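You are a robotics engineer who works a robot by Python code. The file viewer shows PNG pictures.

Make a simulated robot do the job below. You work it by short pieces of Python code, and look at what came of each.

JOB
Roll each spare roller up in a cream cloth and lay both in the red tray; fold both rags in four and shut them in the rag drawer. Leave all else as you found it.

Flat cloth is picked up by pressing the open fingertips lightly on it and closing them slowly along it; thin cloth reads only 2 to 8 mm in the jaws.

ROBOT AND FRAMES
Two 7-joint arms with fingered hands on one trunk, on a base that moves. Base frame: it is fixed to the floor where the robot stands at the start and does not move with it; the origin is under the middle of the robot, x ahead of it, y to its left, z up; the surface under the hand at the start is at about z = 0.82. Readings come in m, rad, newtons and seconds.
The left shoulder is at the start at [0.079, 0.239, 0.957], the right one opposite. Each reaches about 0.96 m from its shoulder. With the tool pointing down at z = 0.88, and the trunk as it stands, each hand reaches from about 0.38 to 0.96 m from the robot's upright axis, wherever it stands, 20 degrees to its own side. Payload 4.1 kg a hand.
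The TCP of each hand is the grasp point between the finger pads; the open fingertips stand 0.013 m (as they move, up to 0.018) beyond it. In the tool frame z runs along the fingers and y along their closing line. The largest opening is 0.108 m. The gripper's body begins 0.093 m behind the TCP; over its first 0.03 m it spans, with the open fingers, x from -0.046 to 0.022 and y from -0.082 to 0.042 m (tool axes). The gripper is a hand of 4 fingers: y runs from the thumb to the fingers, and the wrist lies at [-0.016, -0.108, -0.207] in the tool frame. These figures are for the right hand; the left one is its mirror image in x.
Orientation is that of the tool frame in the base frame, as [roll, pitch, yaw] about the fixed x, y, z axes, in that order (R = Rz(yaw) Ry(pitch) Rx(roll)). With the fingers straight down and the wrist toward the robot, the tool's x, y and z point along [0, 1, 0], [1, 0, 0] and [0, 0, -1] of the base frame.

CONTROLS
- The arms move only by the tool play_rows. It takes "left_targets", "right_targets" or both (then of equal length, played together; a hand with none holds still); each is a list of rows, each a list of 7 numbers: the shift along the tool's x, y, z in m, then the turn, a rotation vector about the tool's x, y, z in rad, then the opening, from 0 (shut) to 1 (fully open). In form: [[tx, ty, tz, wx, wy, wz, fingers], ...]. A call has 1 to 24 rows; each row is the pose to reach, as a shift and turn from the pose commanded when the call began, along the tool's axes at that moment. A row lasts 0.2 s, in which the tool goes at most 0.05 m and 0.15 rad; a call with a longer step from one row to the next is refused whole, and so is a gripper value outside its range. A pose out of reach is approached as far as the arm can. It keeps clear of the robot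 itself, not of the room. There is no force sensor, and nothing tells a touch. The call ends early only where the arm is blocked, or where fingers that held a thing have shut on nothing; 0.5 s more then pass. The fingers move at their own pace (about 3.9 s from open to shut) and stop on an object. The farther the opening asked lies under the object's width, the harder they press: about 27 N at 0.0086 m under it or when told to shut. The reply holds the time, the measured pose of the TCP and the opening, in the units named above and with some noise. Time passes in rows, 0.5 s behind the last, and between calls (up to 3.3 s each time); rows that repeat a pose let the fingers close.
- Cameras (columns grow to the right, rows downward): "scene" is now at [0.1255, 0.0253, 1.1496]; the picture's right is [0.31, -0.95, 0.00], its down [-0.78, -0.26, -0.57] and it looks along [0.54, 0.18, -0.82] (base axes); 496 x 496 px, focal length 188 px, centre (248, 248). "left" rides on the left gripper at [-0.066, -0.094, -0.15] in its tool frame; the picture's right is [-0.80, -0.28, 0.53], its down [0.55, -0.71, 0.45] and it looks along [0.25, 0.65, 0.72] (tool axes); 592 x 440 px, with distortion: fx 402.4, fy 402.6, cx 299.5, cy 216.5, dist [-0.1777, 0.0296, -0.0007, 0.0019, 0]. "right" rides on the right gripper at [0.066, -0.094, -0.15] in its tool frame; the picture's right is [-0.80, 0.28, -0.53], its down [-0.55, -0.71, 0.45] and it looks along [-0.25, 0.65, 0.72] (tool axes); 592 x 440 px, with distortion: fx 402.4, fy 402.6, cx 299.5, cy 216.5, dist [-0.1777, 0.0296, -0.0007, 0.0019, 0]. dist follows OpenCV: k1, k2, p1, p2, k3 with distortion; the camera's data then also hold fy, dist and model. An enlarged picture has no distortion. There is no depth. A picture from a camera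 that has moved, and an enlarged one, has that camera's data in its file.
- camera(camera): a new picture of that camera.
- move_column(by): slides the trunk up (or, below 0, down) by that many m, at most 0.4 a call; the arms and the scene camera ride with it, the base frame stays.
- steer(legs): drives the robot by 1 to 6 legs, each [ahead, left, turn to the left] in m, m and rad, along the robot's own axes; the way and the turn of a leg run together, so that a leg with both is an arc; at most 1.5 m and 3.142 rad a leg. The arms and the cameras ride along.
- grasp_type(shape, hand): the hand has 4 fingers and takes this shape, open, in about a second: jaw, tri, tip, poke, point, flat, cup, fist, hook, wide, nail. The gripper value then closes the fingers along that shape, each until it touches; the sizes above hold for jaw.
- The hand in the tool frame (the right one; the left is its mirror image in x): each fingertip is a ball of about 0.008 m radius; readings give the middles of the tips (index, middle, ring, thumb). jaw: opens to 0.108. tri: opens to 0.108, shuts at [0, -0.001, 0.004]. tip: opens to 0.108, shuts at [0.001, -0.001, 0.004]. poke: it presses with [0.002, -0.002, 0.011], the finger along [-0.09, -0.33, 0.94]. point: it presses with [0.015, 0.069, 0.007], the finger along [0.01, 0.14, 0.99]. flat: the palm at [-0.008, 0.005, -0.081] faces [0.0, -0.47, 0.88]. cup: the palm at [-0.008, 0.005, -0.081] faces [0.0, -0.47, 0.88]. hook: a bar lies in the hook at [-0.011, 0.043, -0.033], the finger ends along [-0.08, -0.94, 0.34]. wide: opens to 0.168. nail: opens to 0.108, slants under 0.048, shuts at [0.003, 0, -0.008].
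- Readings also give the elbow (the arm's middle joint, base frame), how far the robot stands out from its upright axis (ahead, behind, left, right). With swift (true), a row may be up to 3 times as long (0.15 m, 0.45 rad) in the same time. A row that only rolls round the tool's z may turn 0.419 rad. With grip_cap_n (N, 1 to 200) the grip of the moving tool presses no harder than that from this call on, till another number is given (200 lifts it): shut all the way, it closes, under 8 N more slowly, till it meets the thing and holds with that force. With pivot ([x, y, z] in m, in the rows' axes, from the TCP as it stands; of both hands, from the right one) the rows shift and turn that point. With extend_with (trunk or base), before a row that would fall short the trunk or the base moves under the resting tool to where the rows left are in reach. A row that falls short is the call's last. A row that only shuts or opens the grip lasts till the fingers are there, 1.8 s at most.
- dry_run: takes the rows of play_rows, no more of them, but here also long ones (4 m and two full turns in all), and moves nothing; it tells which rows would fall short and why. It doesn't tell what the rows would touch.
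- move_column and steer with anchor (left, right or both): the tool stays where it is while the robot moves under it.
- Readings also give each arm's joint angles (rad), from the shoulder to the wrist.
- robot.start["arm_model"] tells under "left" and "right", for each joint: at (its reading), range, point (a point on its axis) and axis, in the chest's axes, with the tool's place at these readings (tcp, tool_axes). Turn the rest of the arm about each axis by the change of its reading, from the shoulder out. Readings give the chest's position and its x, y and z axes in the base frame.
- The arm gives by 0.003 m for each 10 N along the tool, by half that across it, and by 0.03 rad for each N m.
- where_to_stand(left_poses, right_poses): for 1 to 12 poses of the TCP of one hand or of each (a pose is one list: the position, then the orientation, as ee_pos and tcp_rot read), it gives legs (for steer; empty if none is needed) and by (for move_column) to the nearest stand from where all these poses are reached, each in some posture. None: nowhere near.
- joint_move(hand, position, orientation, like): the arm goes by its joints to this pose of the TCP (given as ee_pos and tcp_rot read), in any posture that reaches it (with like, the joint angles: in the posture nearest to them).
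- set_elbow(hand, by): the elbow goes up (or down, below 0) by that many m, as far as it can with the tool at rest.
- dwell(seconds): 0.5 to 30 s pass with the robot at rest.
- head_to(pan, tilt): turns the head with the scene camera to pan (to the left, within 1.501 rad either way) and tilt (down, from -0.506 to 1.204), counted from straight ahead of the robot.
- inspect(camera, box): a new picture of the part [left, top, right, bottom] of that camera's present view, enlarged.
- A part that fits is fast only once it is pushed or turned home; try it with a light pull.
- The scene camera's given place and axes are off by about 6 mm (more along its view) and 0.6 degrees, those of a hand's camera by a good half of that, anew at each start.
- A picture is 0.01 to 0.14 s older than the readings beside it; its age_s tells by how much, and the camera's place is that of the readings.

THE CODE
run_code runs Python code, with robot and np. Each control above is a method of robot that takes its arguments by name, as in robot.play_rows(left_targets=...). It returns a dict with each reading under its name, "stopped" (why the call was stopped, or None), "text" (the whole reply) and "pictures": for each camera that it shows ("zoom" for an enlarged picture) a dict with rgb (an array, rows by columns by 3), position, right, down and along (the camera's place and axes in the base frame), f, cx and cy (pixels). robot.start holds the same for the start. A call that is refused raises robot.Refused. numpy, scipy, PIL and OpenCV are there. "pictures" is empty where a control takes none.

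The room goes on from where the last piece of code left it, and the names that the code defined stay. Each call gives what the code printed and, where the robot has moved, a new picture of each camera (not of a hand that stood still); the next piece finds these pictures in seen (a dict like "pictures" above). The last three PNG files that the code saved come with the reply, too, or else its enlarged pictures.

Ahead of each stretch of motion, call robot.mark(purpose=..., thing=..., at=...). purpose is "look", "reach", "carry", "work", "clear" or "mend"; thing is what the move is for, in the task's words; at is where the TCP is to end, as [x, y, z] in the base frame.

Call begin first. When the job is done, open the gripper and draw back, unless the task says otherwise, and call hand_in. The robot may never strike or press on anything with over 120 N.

Request:
begin()

```text
The code runs in /workdir/runs/start0.
t: 0.0
left_ee_pos: [0.529, 0.4595, 0.8949]
left_tcp_rot: [-3.14, 0.002, 1.571]
left_grip_width: 0.1074
left_shape: jaw
left_fingertips: [[-0.0089, 0.0609, 0.0035], [0.01, 0.0617, 0.0039], [0.0286, 0.0617, 0.0009], [0.0063, -0.0616, 0.0018]]
left_joint angles: [0.407, 1.262, 0.222, 2.213, 1.258, -1.74, 0.651]
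left_elbow: [0.191, 0.597, 0.876]
right_ee_pos: [0.5606, -0.0369, 0.9255]
right_tcp_rot: [-3.14, 0.002, 1.571]
right_grip_width: 0.1078
right_shape: jaw
right_fingertips: [[0.0093, 0.0606, 0.0033], [-0.0104, 0.0622, 0.0034], [-0.0278, 0.062, -0.0009], [-0.0071, -0.0612, 0.0021]]
right_joint angles: [1.684, 0.841, -1.025, 1.859, -1.874, 1.689, -1.817]
right_elbow: [0.43, -0.382, 1.083]
trunk travel left (down, up): [-0.462, 0.478]
robot x, y, heading: [0.0044, 0.0004, 0.005]
stands out: [0.64, 0.29, 0.68, 0.45]
chest position: [0.0035, 0.0014, 0.9554]
chest axes: [[1.0, 0.0, -0.0037], [0.0, 1.0, -0.0015], [0.0037, 0.0015, 1.0]]
head pan, tilt: [0.319, 0.965]
at 0 s; pictures: scene, right, left
```

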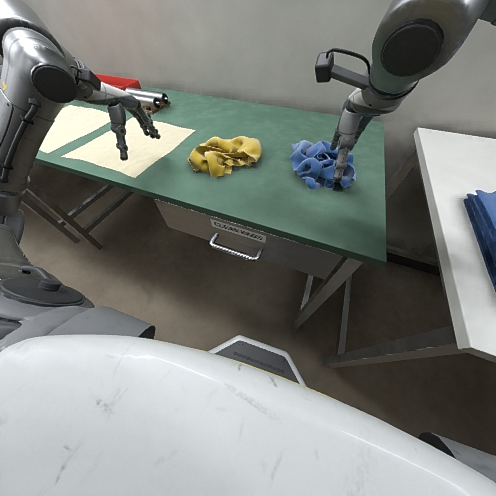

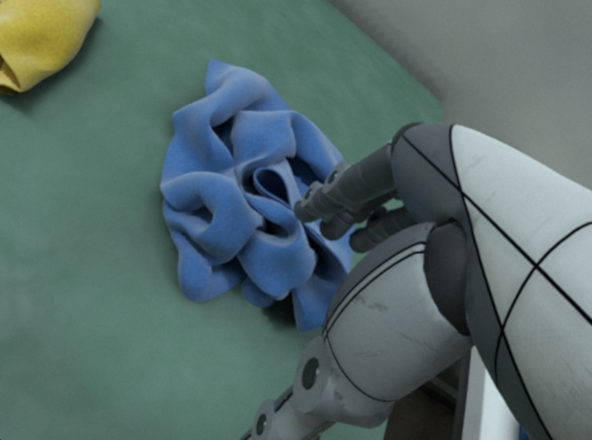

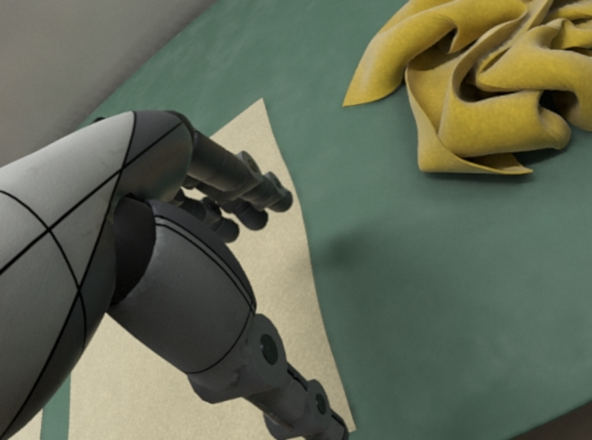

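```python
import json
from PIL import Image
print(robot.start.keys())
print(robot.start['arm_model'])
for k,v in robot.start['pictures'].items():
    print(k,{a:(b if a!='rgb' else b.shape) for a,b in v.items()})
r=robot.inspect(camera='scene',box=[20,60,200,240])
r=robot.inspect(camera='scene',box=[140,110,400,370])
r=robot.inspect(camera='scene',box=[180,190,300,310])
```

```text
dict_keys(['stopped', 'text', 't', 'left_ee_pos', 'left_tcp_rot', 'left_grip_width', 'left_shape', 'left_fingertips', 'left_joint angles', 'left_elbow', 'right_ee_pos', 'right_tcp_rot', 'right_grip_width', 'right_shape', 'right_fingertips', 'right_joint angles', 'right_elbow', 'trunk travel left (down, up)', 'robot x, y, heading', 'stands out', 'chest position', 'chest axes', 'head pan, tilt', 'pictures', 'arm_model'])
{'left': {'at': [0.40719, 1.26257, 0.22166, 2.21395, 1.25838, -1.73957, 0.65136], 'range': [[-1.15192, 2.96706], [-0.40143, 2.56563], [-2.56563, 2.56563], [0.03491, 2.51327], [-2.86234, 2.86234], [-2.00713, 2.00713], [-3.00197, 3.00197]], 'point': [[0.0665, 0.1643, 0.0008], [0.0751, 0.2373, 0.0026], [0.1012, 0.3452, -0.0269], [0.1881, 0.5956, -0.0777], [0.2644, 0.5553, -0.0092], [0.413, 0.4727, 0.1513], [0.4463, 0.4728, 0.1076]], 'axis': [[0.0011, -0.9549, -0.2969], [0.9168, -0.1176, 0.3816], [-0.2273, -0.9394, 0.2566], [0.5219, -0.3399, -0.7824], [-0.5217, 0.5985, -0.608], [-0.4819, -0.7948, -0.3689], [-0.6064, -0.0014, 0.7952]], 'slides': [False, False, False, False, False, False, False], 'tcp': [0.5224, 0.4569, -0.0551], 'tool_axes': [[-0.0002, 1.0, 0.0016], [1.0, 0.0002, 0.0057], [0.0057, 0.0016, -1.0]]}, 'right': {'at': [1.68407, 0.8409, -1.02503, 1.85843, -1.87483, 1.6893, -1.81724], 'range': [[-1.15192, 2.96706], [-0.40143, 2.56563], [-2.56563, 2.56563], [0.03491, 2.51327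], [-2.86234, 2.86234], [-2.00713, 2.00713], [-3.00197, 3.00197]], 'point': [[0.0665, -0.167, 0.0003], [0.088, -0.2335, 0.0234], [0.1858, -0.2868, 0.0518], [0.4257, -0.3837, 0.1284], [0.4675, -0.2883, 0.1644], [0.4443, -0.0562, 0.1806], [0.4777, -0.0561, 0.1369]], 'axis': [[-0.0011, -0.9558, 0.2941], [0.1166, -0.2922, -0.9492], [0.8509, -0.4636, 0.2472], [-0.3656, -0.1844, 0.9123], [0.1205, 0.9626, 0.2429], [-0.7711, 0.2448, -0.5877], [0.6065, 0.0018, -0.7951]], 'slides': [False, False, False, False, False, False, False], 'tcp': [0.5538, -0.0396, -0.0256], 'tool_axes': [[-0.0004, 1.0, 0.002], [1.0, 0.0004, 0.0059], [0.0059, 0.002, -1.0]]}}
scene {'position': array([0.1255, 0.0253, 1.1496]), 'right': array([ 3.148e-01, -9.492e-01,  2.000e-04]), 'down': array([-0.7823, -0.2596, -0.5662]), 'along': array([ 0.5375,  0.1781, -0.8242]), 'f': 187.6, 'cx': 248.0, 'cy': 248.0, 'age_s': 0.015, 'rgb': (496, 496, 3)}
right {'position': array([0.4676, 0.0289, 1.0751]), 'right': array([ 0.285 , -0.7967,  0.5329]), 'down': array([-0.7052, -0.5508, -0.4463]), 'along': array([ 0.6492, -0.2485, -0.7189]), 'f': 402.4, 'cx': 299.5, 'cy': 216.5, 'fy': 402.6, 'dist': array([-0.1777,  0.0296, -0.0007,  0.0019,  0.    ]), 'model': 'radial', 'age_s': 0.022, 'rgb': (440, 592, 3)}
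left {'position': array([0.4359, 0.3948, 1.0459]), 'right': array([-0.2823, -0.7992, -0.5306]), 'down': array([-0.7072,  0.5472, -0.4477]), 'along': array([ 0.6482,  0.2488, -0.7197]), 'f': 402.4, 'cx': 299.5, 'cy': 216.5, 'fy': 402.6, 'dist': array([-0.1777,  0.0296, -0.0007,  0.0019,  0.    ]), 'model': 'radial', 'age_s': 0.017, 'rgb': (440, 592, 3)}
at 0 s; pictures: 002_zoom.png, 003_zoom.png, 004_zoom.png
```

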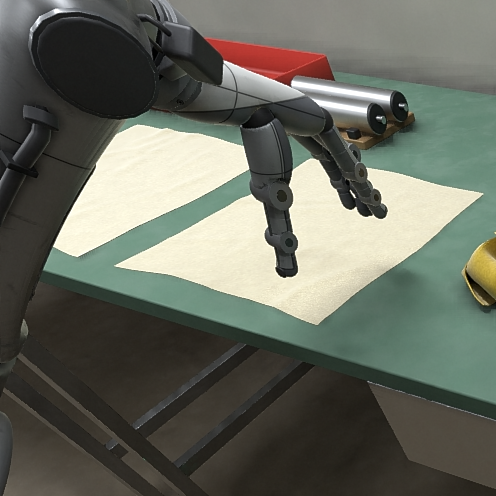

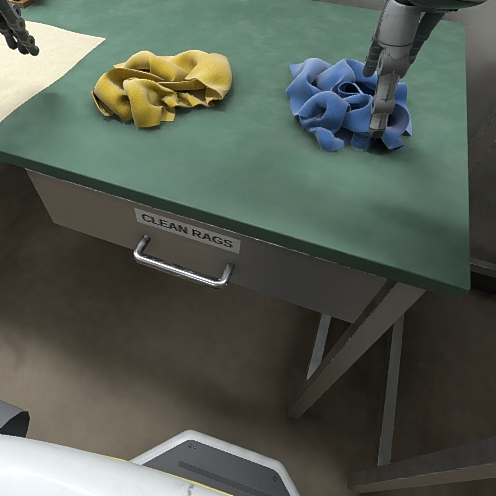

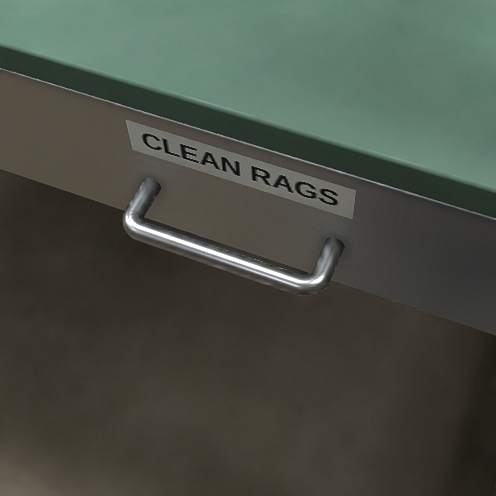

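```python
import cv2, numpy as np
from PIL import Image, ImageDraw
from scipy.spatial.transform import Rotation as Rot, Slerp
np.set_printoptions(precision=4, suppress=True, linewidth=150)
ZT=0.82
def ray(p,u,v):
    fx=p['f']; fy=p.get('fy',fx)
    x=(u-p['cx'])/fx; y=(v-p['cy'])/fy
    if p.get('dist') is not None and np.any(np.abs(p['dist'])>0):
        K=np.array([[fx,0,p['cx']],[0,fy,p['cy']],[0,0,1.]])
        q=cv2.undistortPointsIter(np.array([[[u,v]]],float),K,np.array(p['dist'],float),None,None,(3,50,1e-9))[0,0]
        x,y=q
    d=np.array(p['right'])*x+np.array(p['down'])*y+np.array(p['along'])
    return np.array(p['position']), d/np.linalg.norm(d)
def onz(p,u,v,z=None):
    z=ZT if z is None else z
    o,d=ray(p,u,v); return o+d*(z-o[2])/d[2]
def proj(p,P):
    P=np.asarray(P,float); q=P-np.array(p['position'])
    X=q@np.array(p['right']); Y=q@np.array(p['down']); Z=q@np.array(p['along'])
    Z=np.where(Z<1e-3,1e-3,Z)
    x=X/Z;y=Y/Z
    if p.get('dist') is not None:
        k1,k2,p1,p2,k3=p['dist']; r2=x*x+y*y
        bad=r2>2.0
        s=1+k1*r2+k2*r2*r2
        x,y=x*s+2*p1*x*y+p2*(r2+2*x*x), y*s+p1*(r2+2*y*y)+2*p2*x*y
        x=np.where(bad,99,x)
    return np.stack([p['cx']+p['f']*x,p['cy']+p.get('fy',p['f'])*y],-1)
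def tri(obs):
    A=np.zeros((3,3));b=np.zeros(3); rs=[]
    for p,u,v in obs:
        o,d=ray(p,u,v); M=np.eye(3)-np.outer(d,d); A+=M;b+=M@o; rs.append((o,M))
    X=np.linalg.solve(A,b)
    return X,[float(np.linalg.norm(M@(X-o))) for o,M in rs]
def ortho(p,xr,yr,z=None,res=0.001,grid=0.05,name=None):
    z=ZT if z is None else z
    xs=np.arange(xr[1],xr[0],-res); ys=np.arange(yr[1],yr[0],-res)
    X,Y=np.meshgrid(xs,ys,indexing='ij')
    uv=proj(p,np.stack([X,Y,np.full_like(X,z)],-1)).astype(np.float32)
    im=cv2.remap(np.ascontiguousarray(p['rgb']),uv[...,0],uv[...,1],cv2.INTER_CUBIC)
    if grid:
        ov=im.copy()
        for gx in np.arange(np.ceil(xr[0]/grid)*grid,xr[1],grid):
            r=int(round((xr[1]-gx)/res)); cv2.line(ov,(0,r),(im.shape[1],r),(255,255,255),1)
        for gy in np.arange(np.ceil(yr[0]/grid)*grid,yr[1],grid):
            c=int(round((yr[1]-gy)/res)); cv2.line(ov,(c,0),(c,im.shape[0]),(255,255,255),1)
        im=cv2.addWeighted(im,0.75,ov,0.25,0)
        for gx in np.arange(np.ceil(xr[0]/grid)*grid,xr[1],grid):
            r=int(round((xr[1]-gx)/res)); cv2.putText(im,'%.2f'%gx,(2,r-2),0,0.38,(255,60,255),1)
        for gy in np.arange(np.ceil(yr[0]/grid)*grid,yr[1],grid):
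            c=int(round((yr[1]-gy)/res)); cv2.putText(im,'%.2f'%gy,(c+2,11),0,0.38,(255,60,255),1)
    if name: Image.fromarray(im).save(name)
    return im
def zoom(box,cam='scene'):
    return robot.inspect(camera=cam,box=[int(b) for b in box])['pictures']['zoom']
S0=robot.start['pictures']
p=S0['scene']
for uv in [(386,262),(384,124),(196,129),(134,178),(62,156),(47,153),(40,160),(414,128),(468,348),(188,163),(262,148),(291,160),(355,180)]:
    print(uv,onz(p,*uv))
ortho(p,(0.25,1.1),(-0.5,1.2),res=0.0015,grid=0.1,name='o.png')
```

```text
(386, 262) [ 0.3959 -0.18    0.82  ]
(384, 124) [ 1.0655 -0.2227  0.82  ]
(196, 129) [0.7962 0.4547 0.82  ]
(134, 178) [0.4686 0.4832 0.82  ]
(62, 156) [0.4927 0.7768 0.82  ]
(47, 153) [0.4911 0.8385 0.82  ]
(40, 160) [0.4531 0.8229 0.82  ]
(414, 128) [ 1.065  -0.3285  0.82  ]
(468, 348) [ 0.2689 -0.289   0.82  ]
(188, 163) [0.5849 0.3732 0.82  ]
(262, 148) [0.7426 0.1803 0.82  ]
(291, 160) [0.7018 0.0739 0.82  ]
(355, 180) [ 0.6584 -0.1181  0.82  ]
at 0 s; pictures: o.png
```

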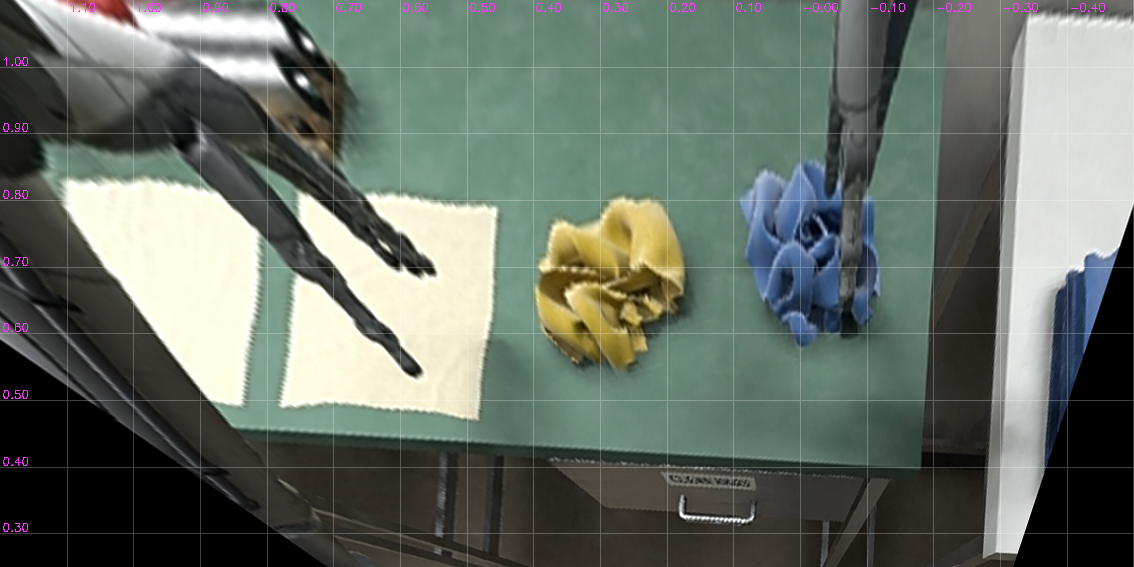

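```python
robot.mark(purpose='look',thing='bench with rollers, cloths and tray',at=[0.529,0.4595,1.145])
r=robot.move_column(by=0.25)
r=robot.head_to(pan=0.8,tilt=0.75)
print(r['text'])
S1=r['pictures']
ortho(S1['scene'],(0.25,1.3),(-0.3,1.7),res=0.0018,grid=0.1,name='o.png')
```

```text
t: 4.8
left_ee_pos: [0.5292, 0.46, 1.1448]
left_tcp_rot: [-3.14, 0.002, 1.571]
left_grip_width: 0.1074
left_shape: jaw
left_fingertips: [[-0.0089, 0.0609, 0.0035], [0.01, 0.0617, 0.0039], [0.0286, 0.0617, 0.0009], [0.0063, -0.0616, 0.0018]]
left_joint angles: [0.405, 1.262, 0.225, 2.215, 1.26, -1.742, 0.651]
left_elbow: [0.191, 0.597, 1.126]
right_ee_pos: [0.5611, -0.0365, 1.175]
right_tcp_rot: [-3.14, 0.002, 1.571]
right_grip_width: 0.1078
right_shape: jaw
right_fingertips: [[0.0093, 0.0606, 0.0033], [-0.0104, 0.0622, 0.0034], [-0.0278, 0.062, -0.0009], [-0.0071, -0.0612, 0.0021]]
right_joint angles: [1.682, 0.84, -1.023, 1.859, -1.876, 1.691, -1.817]
right_elbow: [0.43, -0.382, 1.332]
trunk travel left (down, up): [-0.712, 0.228]
robot x, y, heading: [0.0044, 0.0004, 0.005]
stands out: [0.64, 0.29, 0.68, 0.45]
chest position: [0.0045, 0.0018, 1.2054]
chest axes: [[1.0, 0.0, -0.0037], [0.0, 1.0, -0.0015], [0.0037, 0.0015, 1.0]]
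head pan, tilt: [0.798, 0.752]
Traceback (most recent call last):
  File "code3", line 7, in <module>
    ortho(S1['scene'],(0.25,1.3),(-0.3,1.7),res=0.0018,grid=0.1,name='o.png')
          ~~^^^^^^^^^
KeyError: 'scene'
at 5 s; pictures: scene, right, left
```

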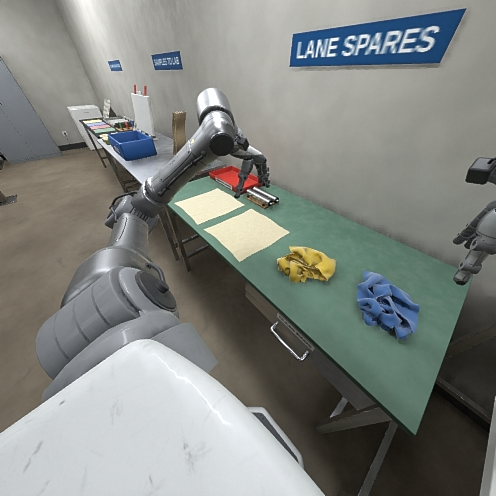

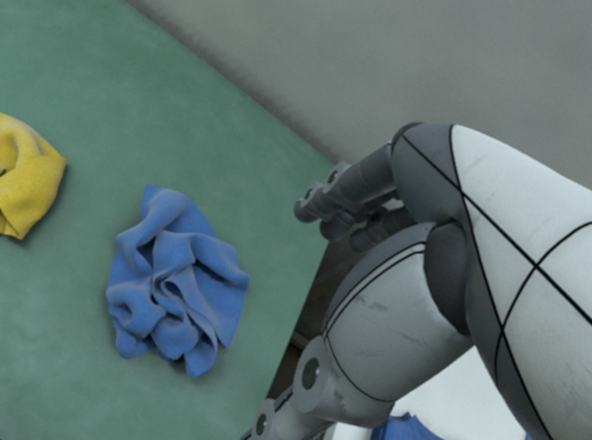

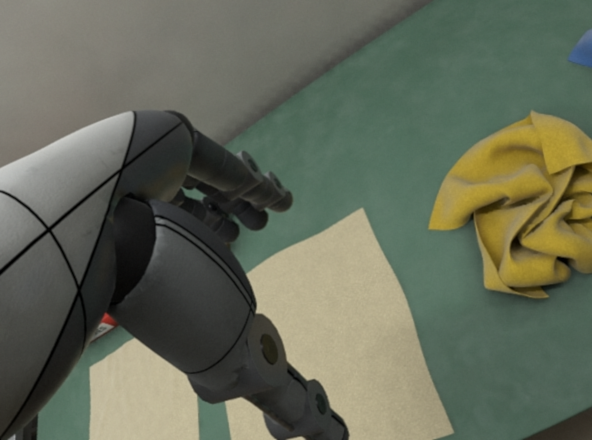

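```python
S1=dict(seen)
Z1=zoom([165,140,305,280])
Z2=zoom([200,150,290,240])
Z3=zoom([260,220,440,400])
Image.fromarray(Z1['rgb']).resize((992,992),Image.BICUBIC).save('a.png')
Image.fromarray(Z2['rgb']).resize((992,992),Image.BICUBIC).save('b.png')
ortho(Z1,(0.4,1.25),(0.35,1.45),res=0.001,grid=0.1,name='o.png')
```

```text
at 5 s; pictures: a.png, b.png, o.png
```

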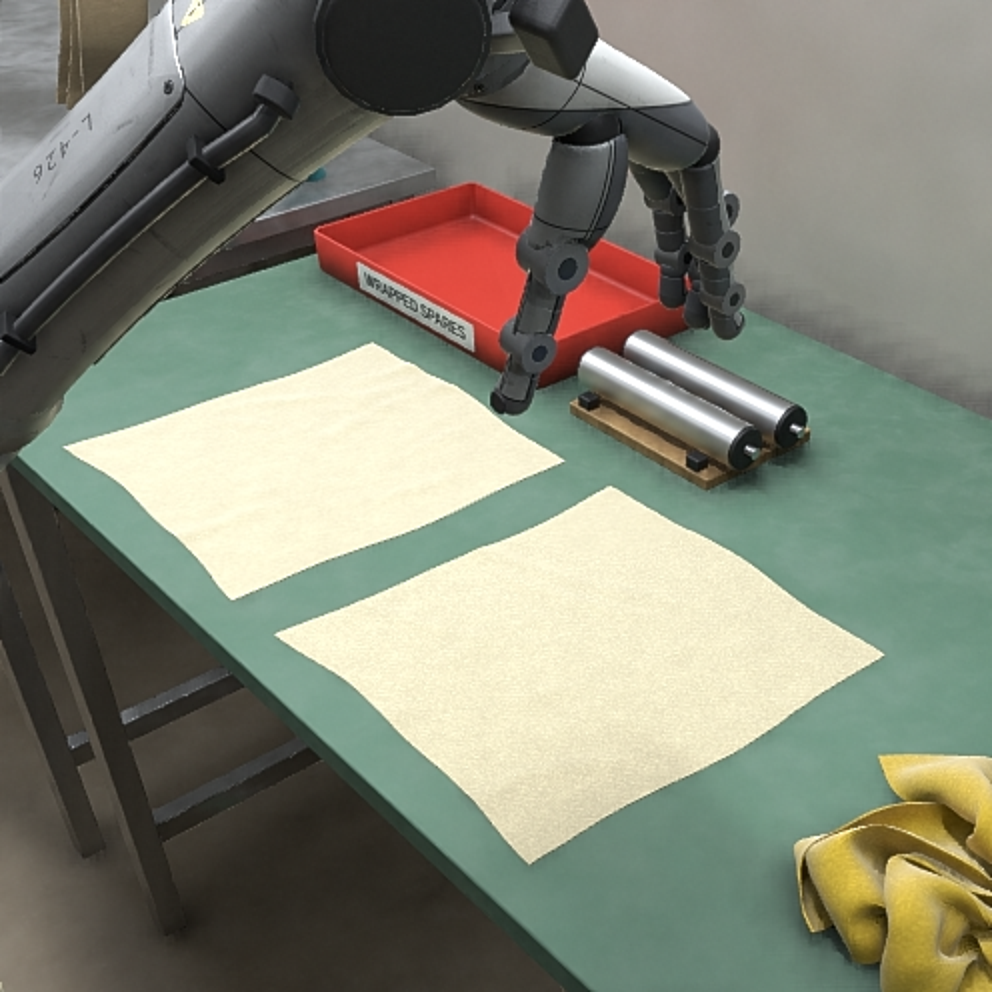

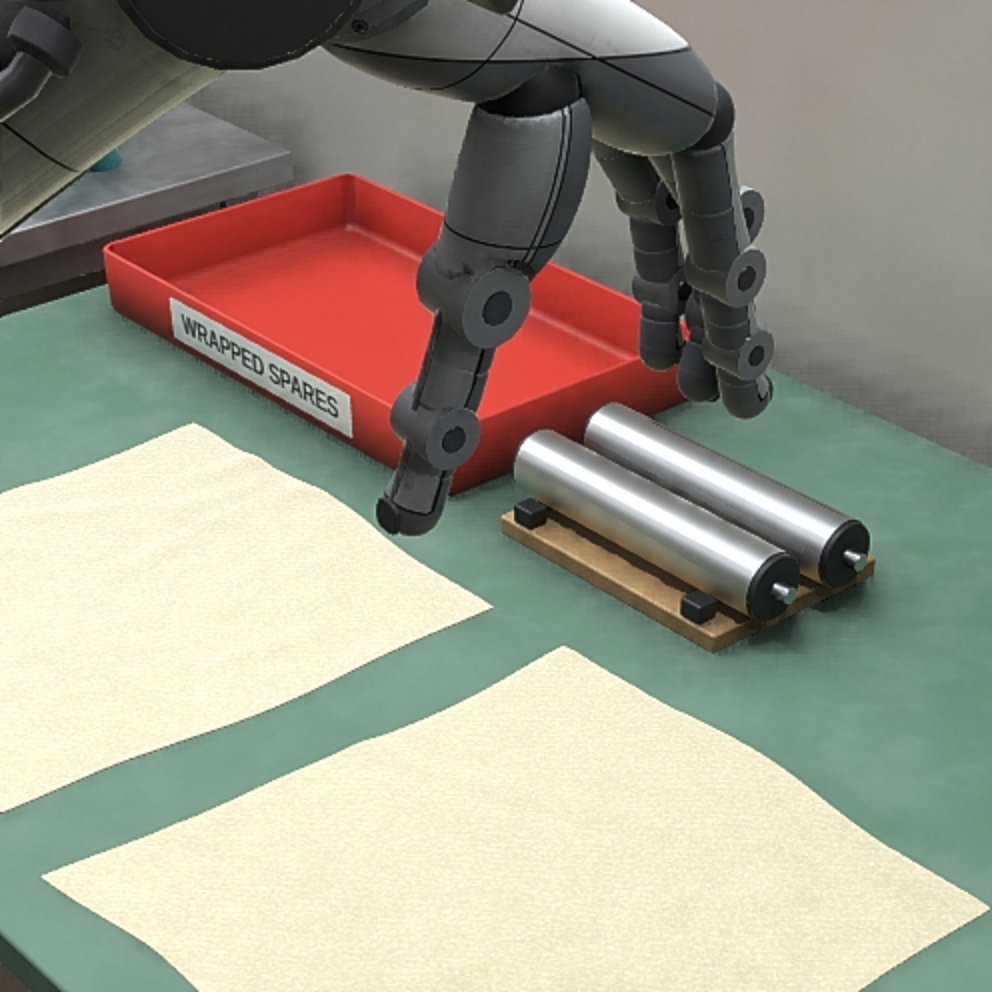

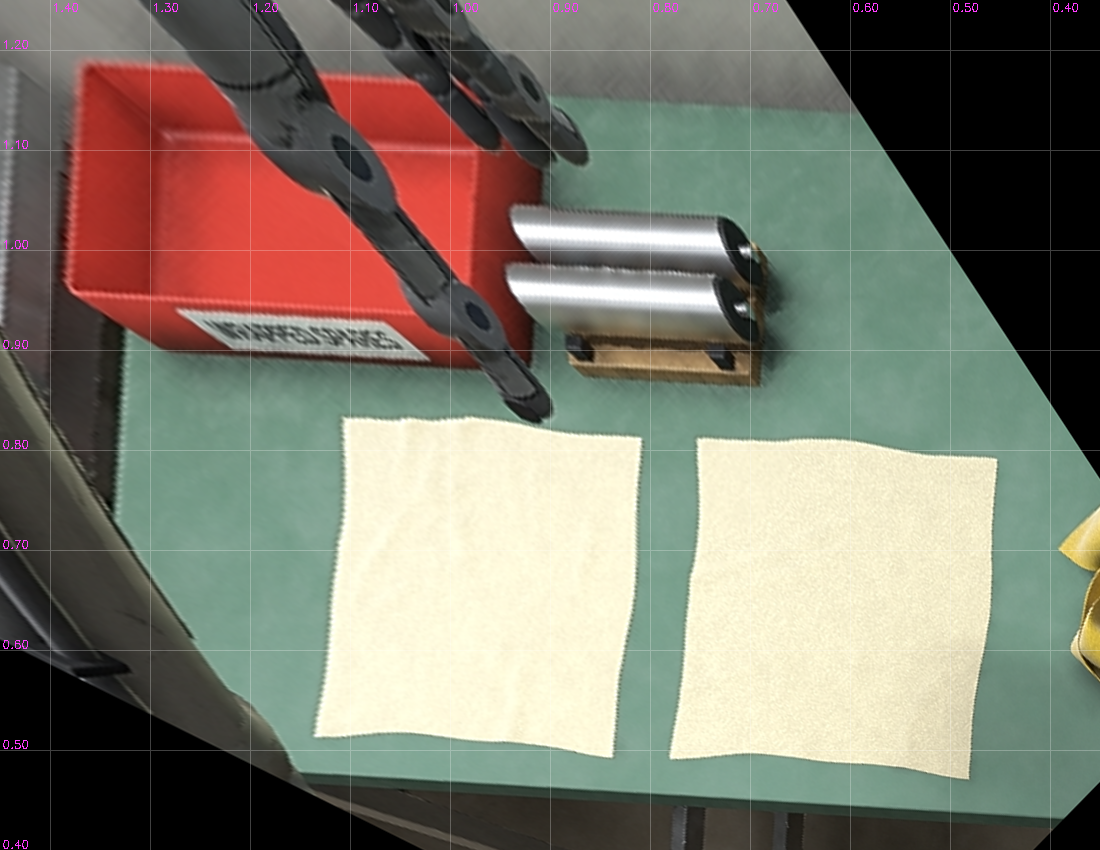

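```python
robot.mark(purpose='reach',thing='first spare roller',at=[0.66,1.08,1.145])
r=robot.steer(legs=[[0.08,0.65,-0.066]])
r=robot.head_to(pan=0.15,tilt=0.85)
print(r['text'])
```

```text
t: 10.5
left_ee_pos: [0.6558, 1.0704, 1.1449]
left_tcp_rot: [-3.138, 0.002, 1.51]
left_grip_width: 0.1074
left_shape: jaw
left_fingertips: [[-0.0089, 0.0609, 0.0035], [0.01, 0.0617, 0.0039], [0.0286, 0.0617, 0.0009], [0.0063, -0.0616, 0.0018]]
left_joint angles: [0.405, 1.262, 0.225, 2.215, 1.26, -1.742, 0.651]
left_elbow: [0.327, 1.228, 1.126]
right_ee_pos: [0.6573, 0.5728, 1.1752]
right_tcp_rot: [-3.14, 0.002, 1.51]
right_grip_width: 0.1078
right_shape: jaw
right_fingertips: [[0.0093, 0.0606, 0.0033], [-0.0104, 0.0622, 0.0034], [-0.0278, 0.062, -0.0009], [-0.0071, -0.0612, 0.0021]]
right_joint angles: [1.682, 0.84, -1.023, 1.859, -1.876, 1.693, -1.817]
right_elbow: [0.505, 0.236, 1.332]
trunk travel left (down, up): [-0.712, 0.228]
robot x, y, heading: [0.0925, 0.644, -0.055]
stands out: [0.64, 0.29, 0.68, 0.45]
chest position: [0.1041, 0.6451, 1.2054]
chest axes: [[0.9981, -0.0611, -0.0037], [0.0611, 0.9981, -0.0015], [0.0038, 0.0012, 1.0]]
head pan, tilt: [0.15, 0.85]
at 11 s; pictures: scene, right, left
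```

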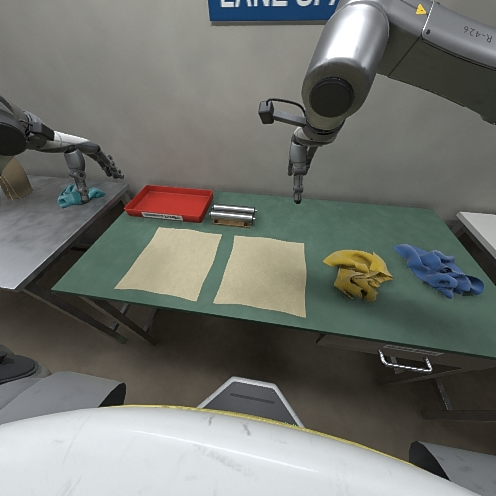

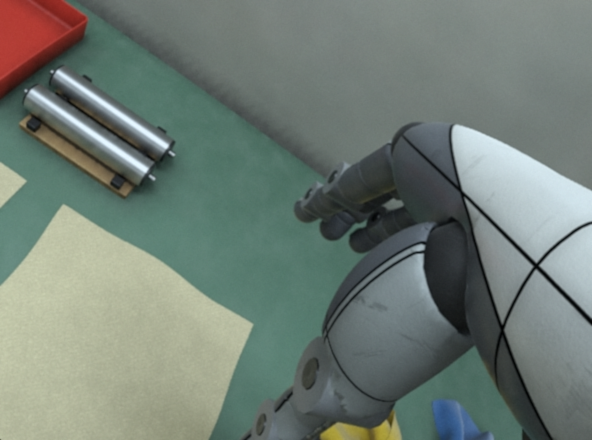

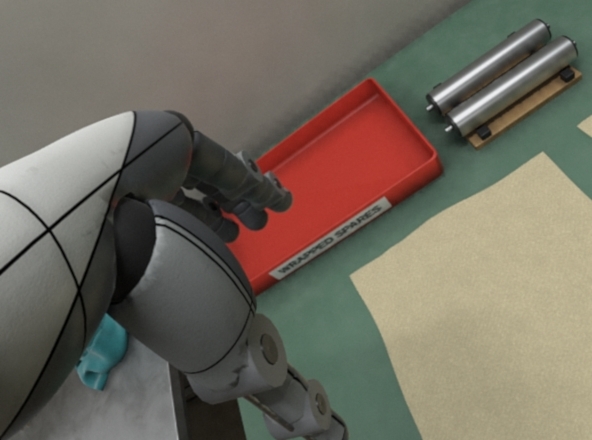

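```python
S2=dict(seen)
ZR=zoom([0,40,215,220],'right'); ZL=zoom([400,0,592,165],'left'); ZS=zoom([190,175,275,260])
for n,z in (('a',ZR),('b',ZL),('c',ZS)):
    print(z['rgb'].shape,{k:v for k,v in z.items() if k!='rgb'})
    h,w=z['rgb'].shape[:2]
    Image.fromarray(z['rgb']).resize((w*2,h*2),Image.BICUBIC).save(n+'.png')
```

```text
(444, 592, 3) {'position': array([0.5688, 0.6443, 1.325 ]), 'right': array([ 0.2365, -0.8119,  0.5337]), 'down': array([-0.738 , -0.5075, -0.445 ]), 'along': array([ 0.6321, -0.2886, -0.7191]), 'f': 838.5, 'cx': 755.7, 'cy': 435.1, 'age_s': 0.041}
(444, 592, 3) {'position': array([0.5591, 1.0117, 1.2961]), 'right': array([-0.3313, -0.7809, -0.5297]), 'down': array([-0.6729,  0.589 , -0.4476]), 'along': array([ 0.6614,  0.2082, -0.7205]), 'f': 868.7, 'cx': -189.5, 'cy': 556.5, 'age_s': 0.036}
(496, 496, 3) {'position': array([0.2365, 0.6496, 1.4086]), 'right': array([ 0.0895, -0.996 ,  0.0009]), 'down': array([-0.7509, -0.0681, -0.6569]), 'along': array([ 0.6543,  0.0581, -0.754 ]), 'f': 1094.6, 'cx': 338.4, 'cy': 426.0, 'age_s': 0.034}
at 11 s; pictures: a.png, b.png, c.png
```

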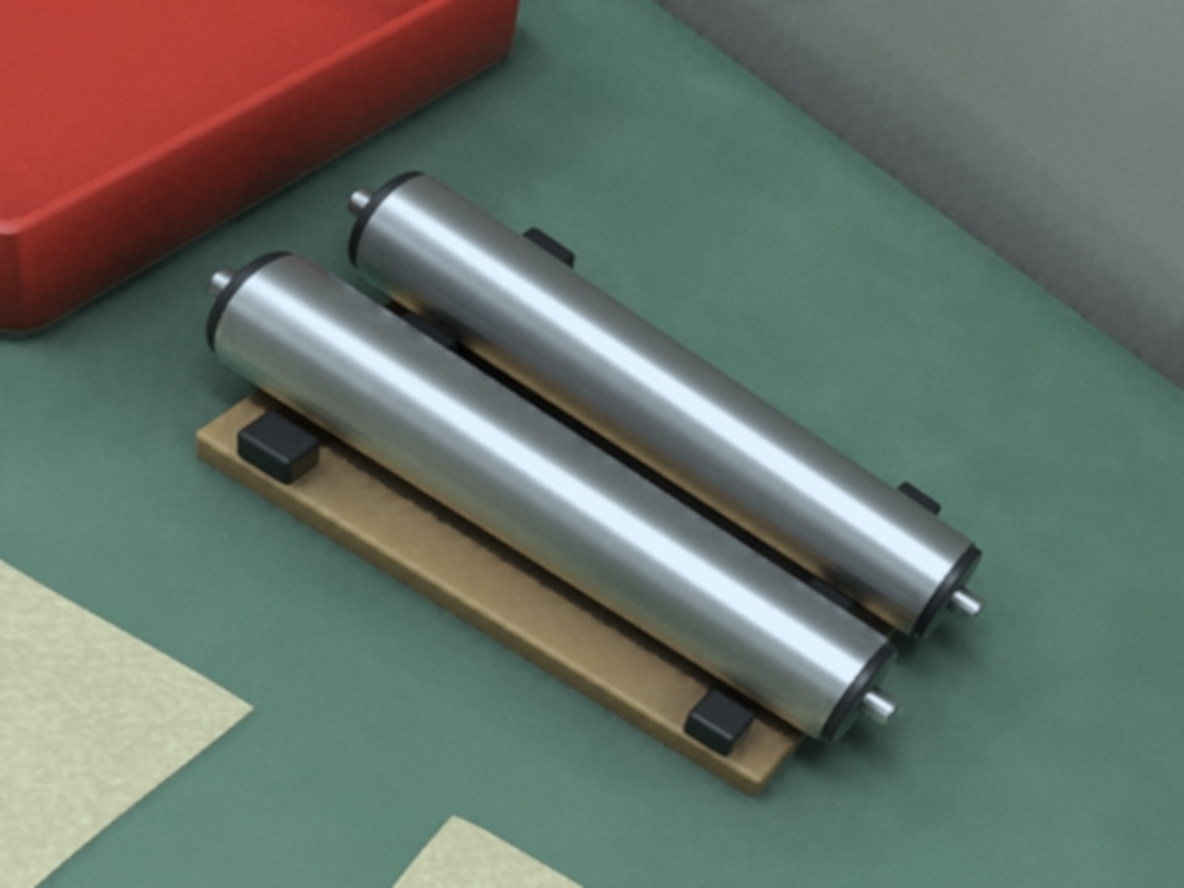

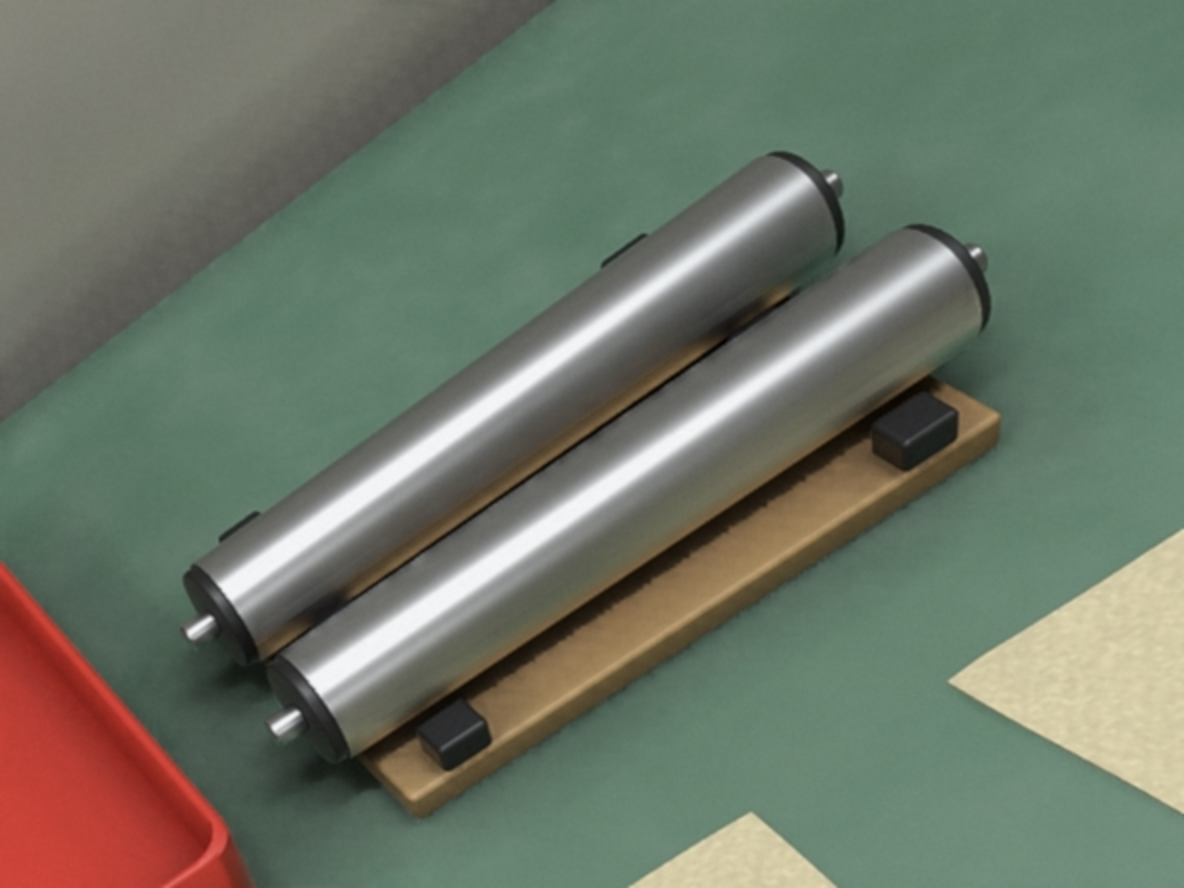

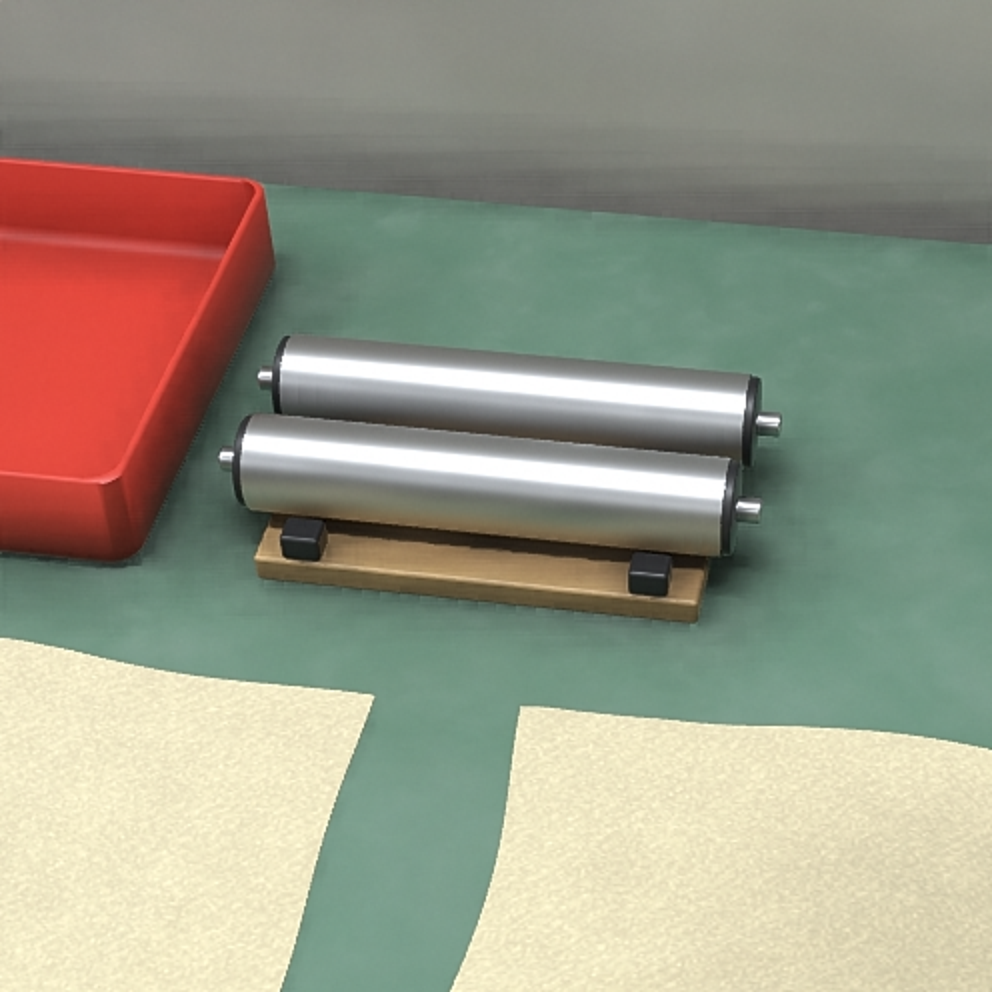

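```python
def h2(u,v): return ((u+0.5)/2-0.5,(v+0.5)/2-0.5)
pts={'r1L':[(217,281),(273,730),(221,457)],'r1R':[(888,712),(982,255),(760,511)],
     'r2L':[(355,202),(188,633),(259,377)],'r2R':[(978,605),(838,182),(780,424)],
     'c2corner':[(253,708),(751,812),(375,696)],'c1corner':[(453,815),(948,682),(520,706)],
     'rackFR':[(757,797),(999,443),(698,622)],'rackFL':[(197,457),(420,818),(257,576)]}
for k,v in pts.items():
    ob=[(z,*h2(*q)) for z,q in zip((ZR,ZL,ZS),v)]
    X,e=tri(ob); X2,e2=tri(ob[:2])
    print(k,X,np.round(e,4),'| hands',X2,np.round(e2,4))
# roller width in scene zoom
o=ZS['position']; 
for (a,b) in [((480,434),(474,533)),]:
    d1=ray(ZS,*h2(*a))[1]; d2=ray(ZS,*h2(*b))[1]
    print(np.arccos(d1@d2)*np.linalg.norm(np.array([0.92,0.79,0.85])-o))
ZC=zoom([100,170,320,330])
ortho(ZC,(0.4,1.2),(0.35,1.4),res=0.001,grid=0.1,name='o.png')
```

```text
r1L [0.9212 0.8966 0.8493] [0.0053 0.0087 0.0039] | hands [0.9192 0.8966 0.8547] [0.0068 0.0068]
r1R [0.908  0.6768 0.849 ] [0.0045 0.0081 0.0038] | hands [0.9063 0.6782 0.8543] [0.0061 0.0061]
r2L [0.9746 0.8924 0.8499] [0.0057 0.0096 0.0043] | hands [0.9724 0.8923 0.8554] [0.0075 0.0075]
r2R [0.9649 0.6724 0.8484] [0.0032 0.0072 0.0043] | hands [0.9627 0.6739 0.8541] [0.0049 0.0049]
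c2corner [0.8233 0.8187 0.8163] [0.0054 0.0081 0.003 ] | hands [0.8222 0.8191 0.8213] [0.0066 0.0066]
c1corner [0.8222 0.7618 0.8168] [0.0053 0.0079 0.0028] | hands [0.8215 0.7622 0.8209] [0.0065 0.0065]
rackFR [0.8772 0.698  0.815 ] [0.0048 0.0077 0.0029] | hands [0.8763 0.6986 0.8191] [0.0061 0.0061]
rackFL [0.8854 0.8781 0.8175] [0.0053 0.0081 0.003 ] | hands [0.884  0.8781 0.8222] [0.0065 0.0065]
0.039253369715397446
at 11 s; pictures: o.png
```

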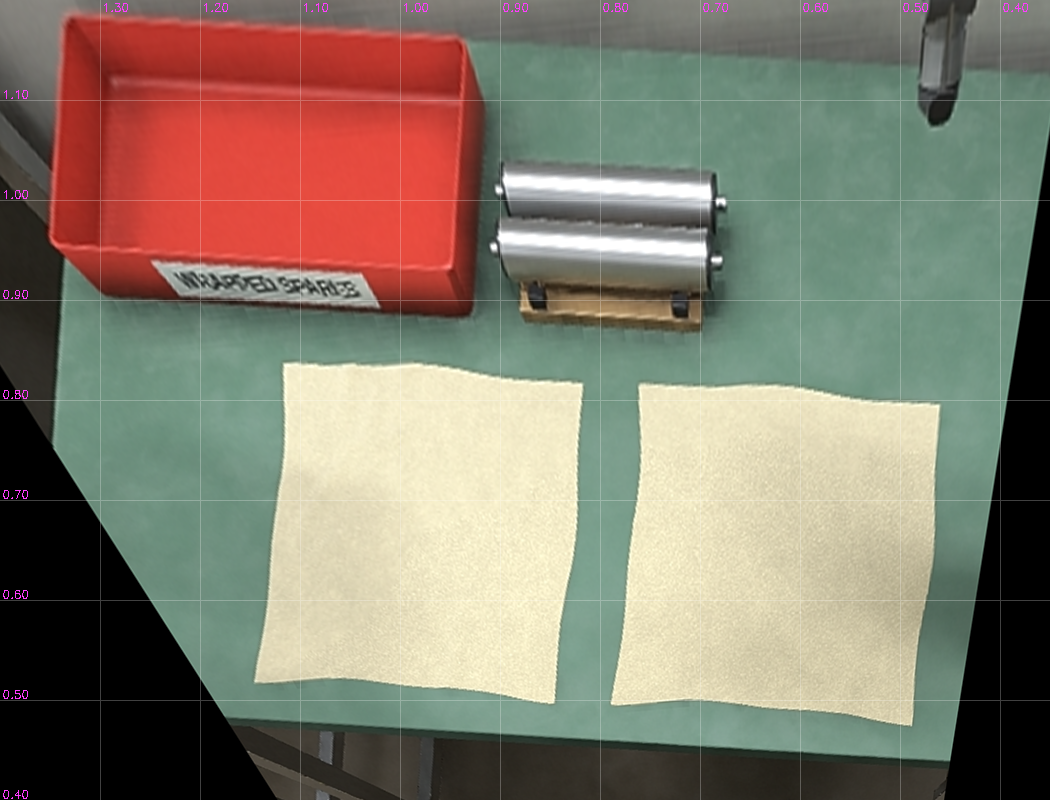

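```python
ST=r
def Rm(rpy): return Rot.from_euler('xyz',rpy).as_matrix()
def pose(st,h): return np.array(st[h+'_ee_pos'],float),Rm(st[h+'_tcp_rot'])
def tips(st,h):
    p,R=pose(st,h); return p+np.array(st[h+'_fingertips'])@R.T
def drawtips(z,st,hands,sc=2):
    im=Image.fromarray(z['rgb']).resize((z['rgb'].shape[1]*sc,z['rgb'].shape[0]*sc),Image.BICUBIC); d=ImageDraw.Draw(im)
    for h in hands:
        for T in tips(st,h):
            uv=(proj(z,T)+0.5)*sc-0.5; rr=0.008*z['f']/((T-z['position'])@z['along'])*sc
            d.ellipse([uv[0]-rr,uv[1]-rr,uv[0]+rr,uv[1]+rr],outline=(255,0,0)); print(h,uv.round(1),round(rr,1))
    return im
FR=zoom([270,150,410,255],'right'); FL=zoom([180,150,320,255],'left'); FS=zoom([257,130,340,213]); FS2=zoom([55,135,138,218])
a=drawtips(FR,ST,['right'],1); b=drawtips(FL,ST,['left'],1)
W=Image.new('RGB',(1184,444)); W.paste(a,(0,0)); W.paste(b,(592,0)); W.save('a.png')
drawtips(FS,ST,['right']).save('b.png'); drawtips(FS2,ST,['left']).save('c.png')
```

```text
right [177.2 215.8] 59.9
right [293.2 288.7] 58.3
right [409.2 345.2] 58.0
right [ -32.8 1251.3] 90.6
left [462.5 213.8] 59.3
left [354.3 287.5] 57.9
left [238.1 350.8] 57.3
left [ 681.1 1238.9] 90.2
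right [414.1 488.8] 36.6
right [505.4 492.2] 36.7
right [591.4 479.1] 37.1
right [507.4 808. ] 44.0
left [793.7 468.5] 33.3
left [724.4 462.7] 33.1
left [647.1 445.2] 33.1
left [368.3 745.8] 39.0
at 11 s; pictures: a.png, b.png, c.png
```

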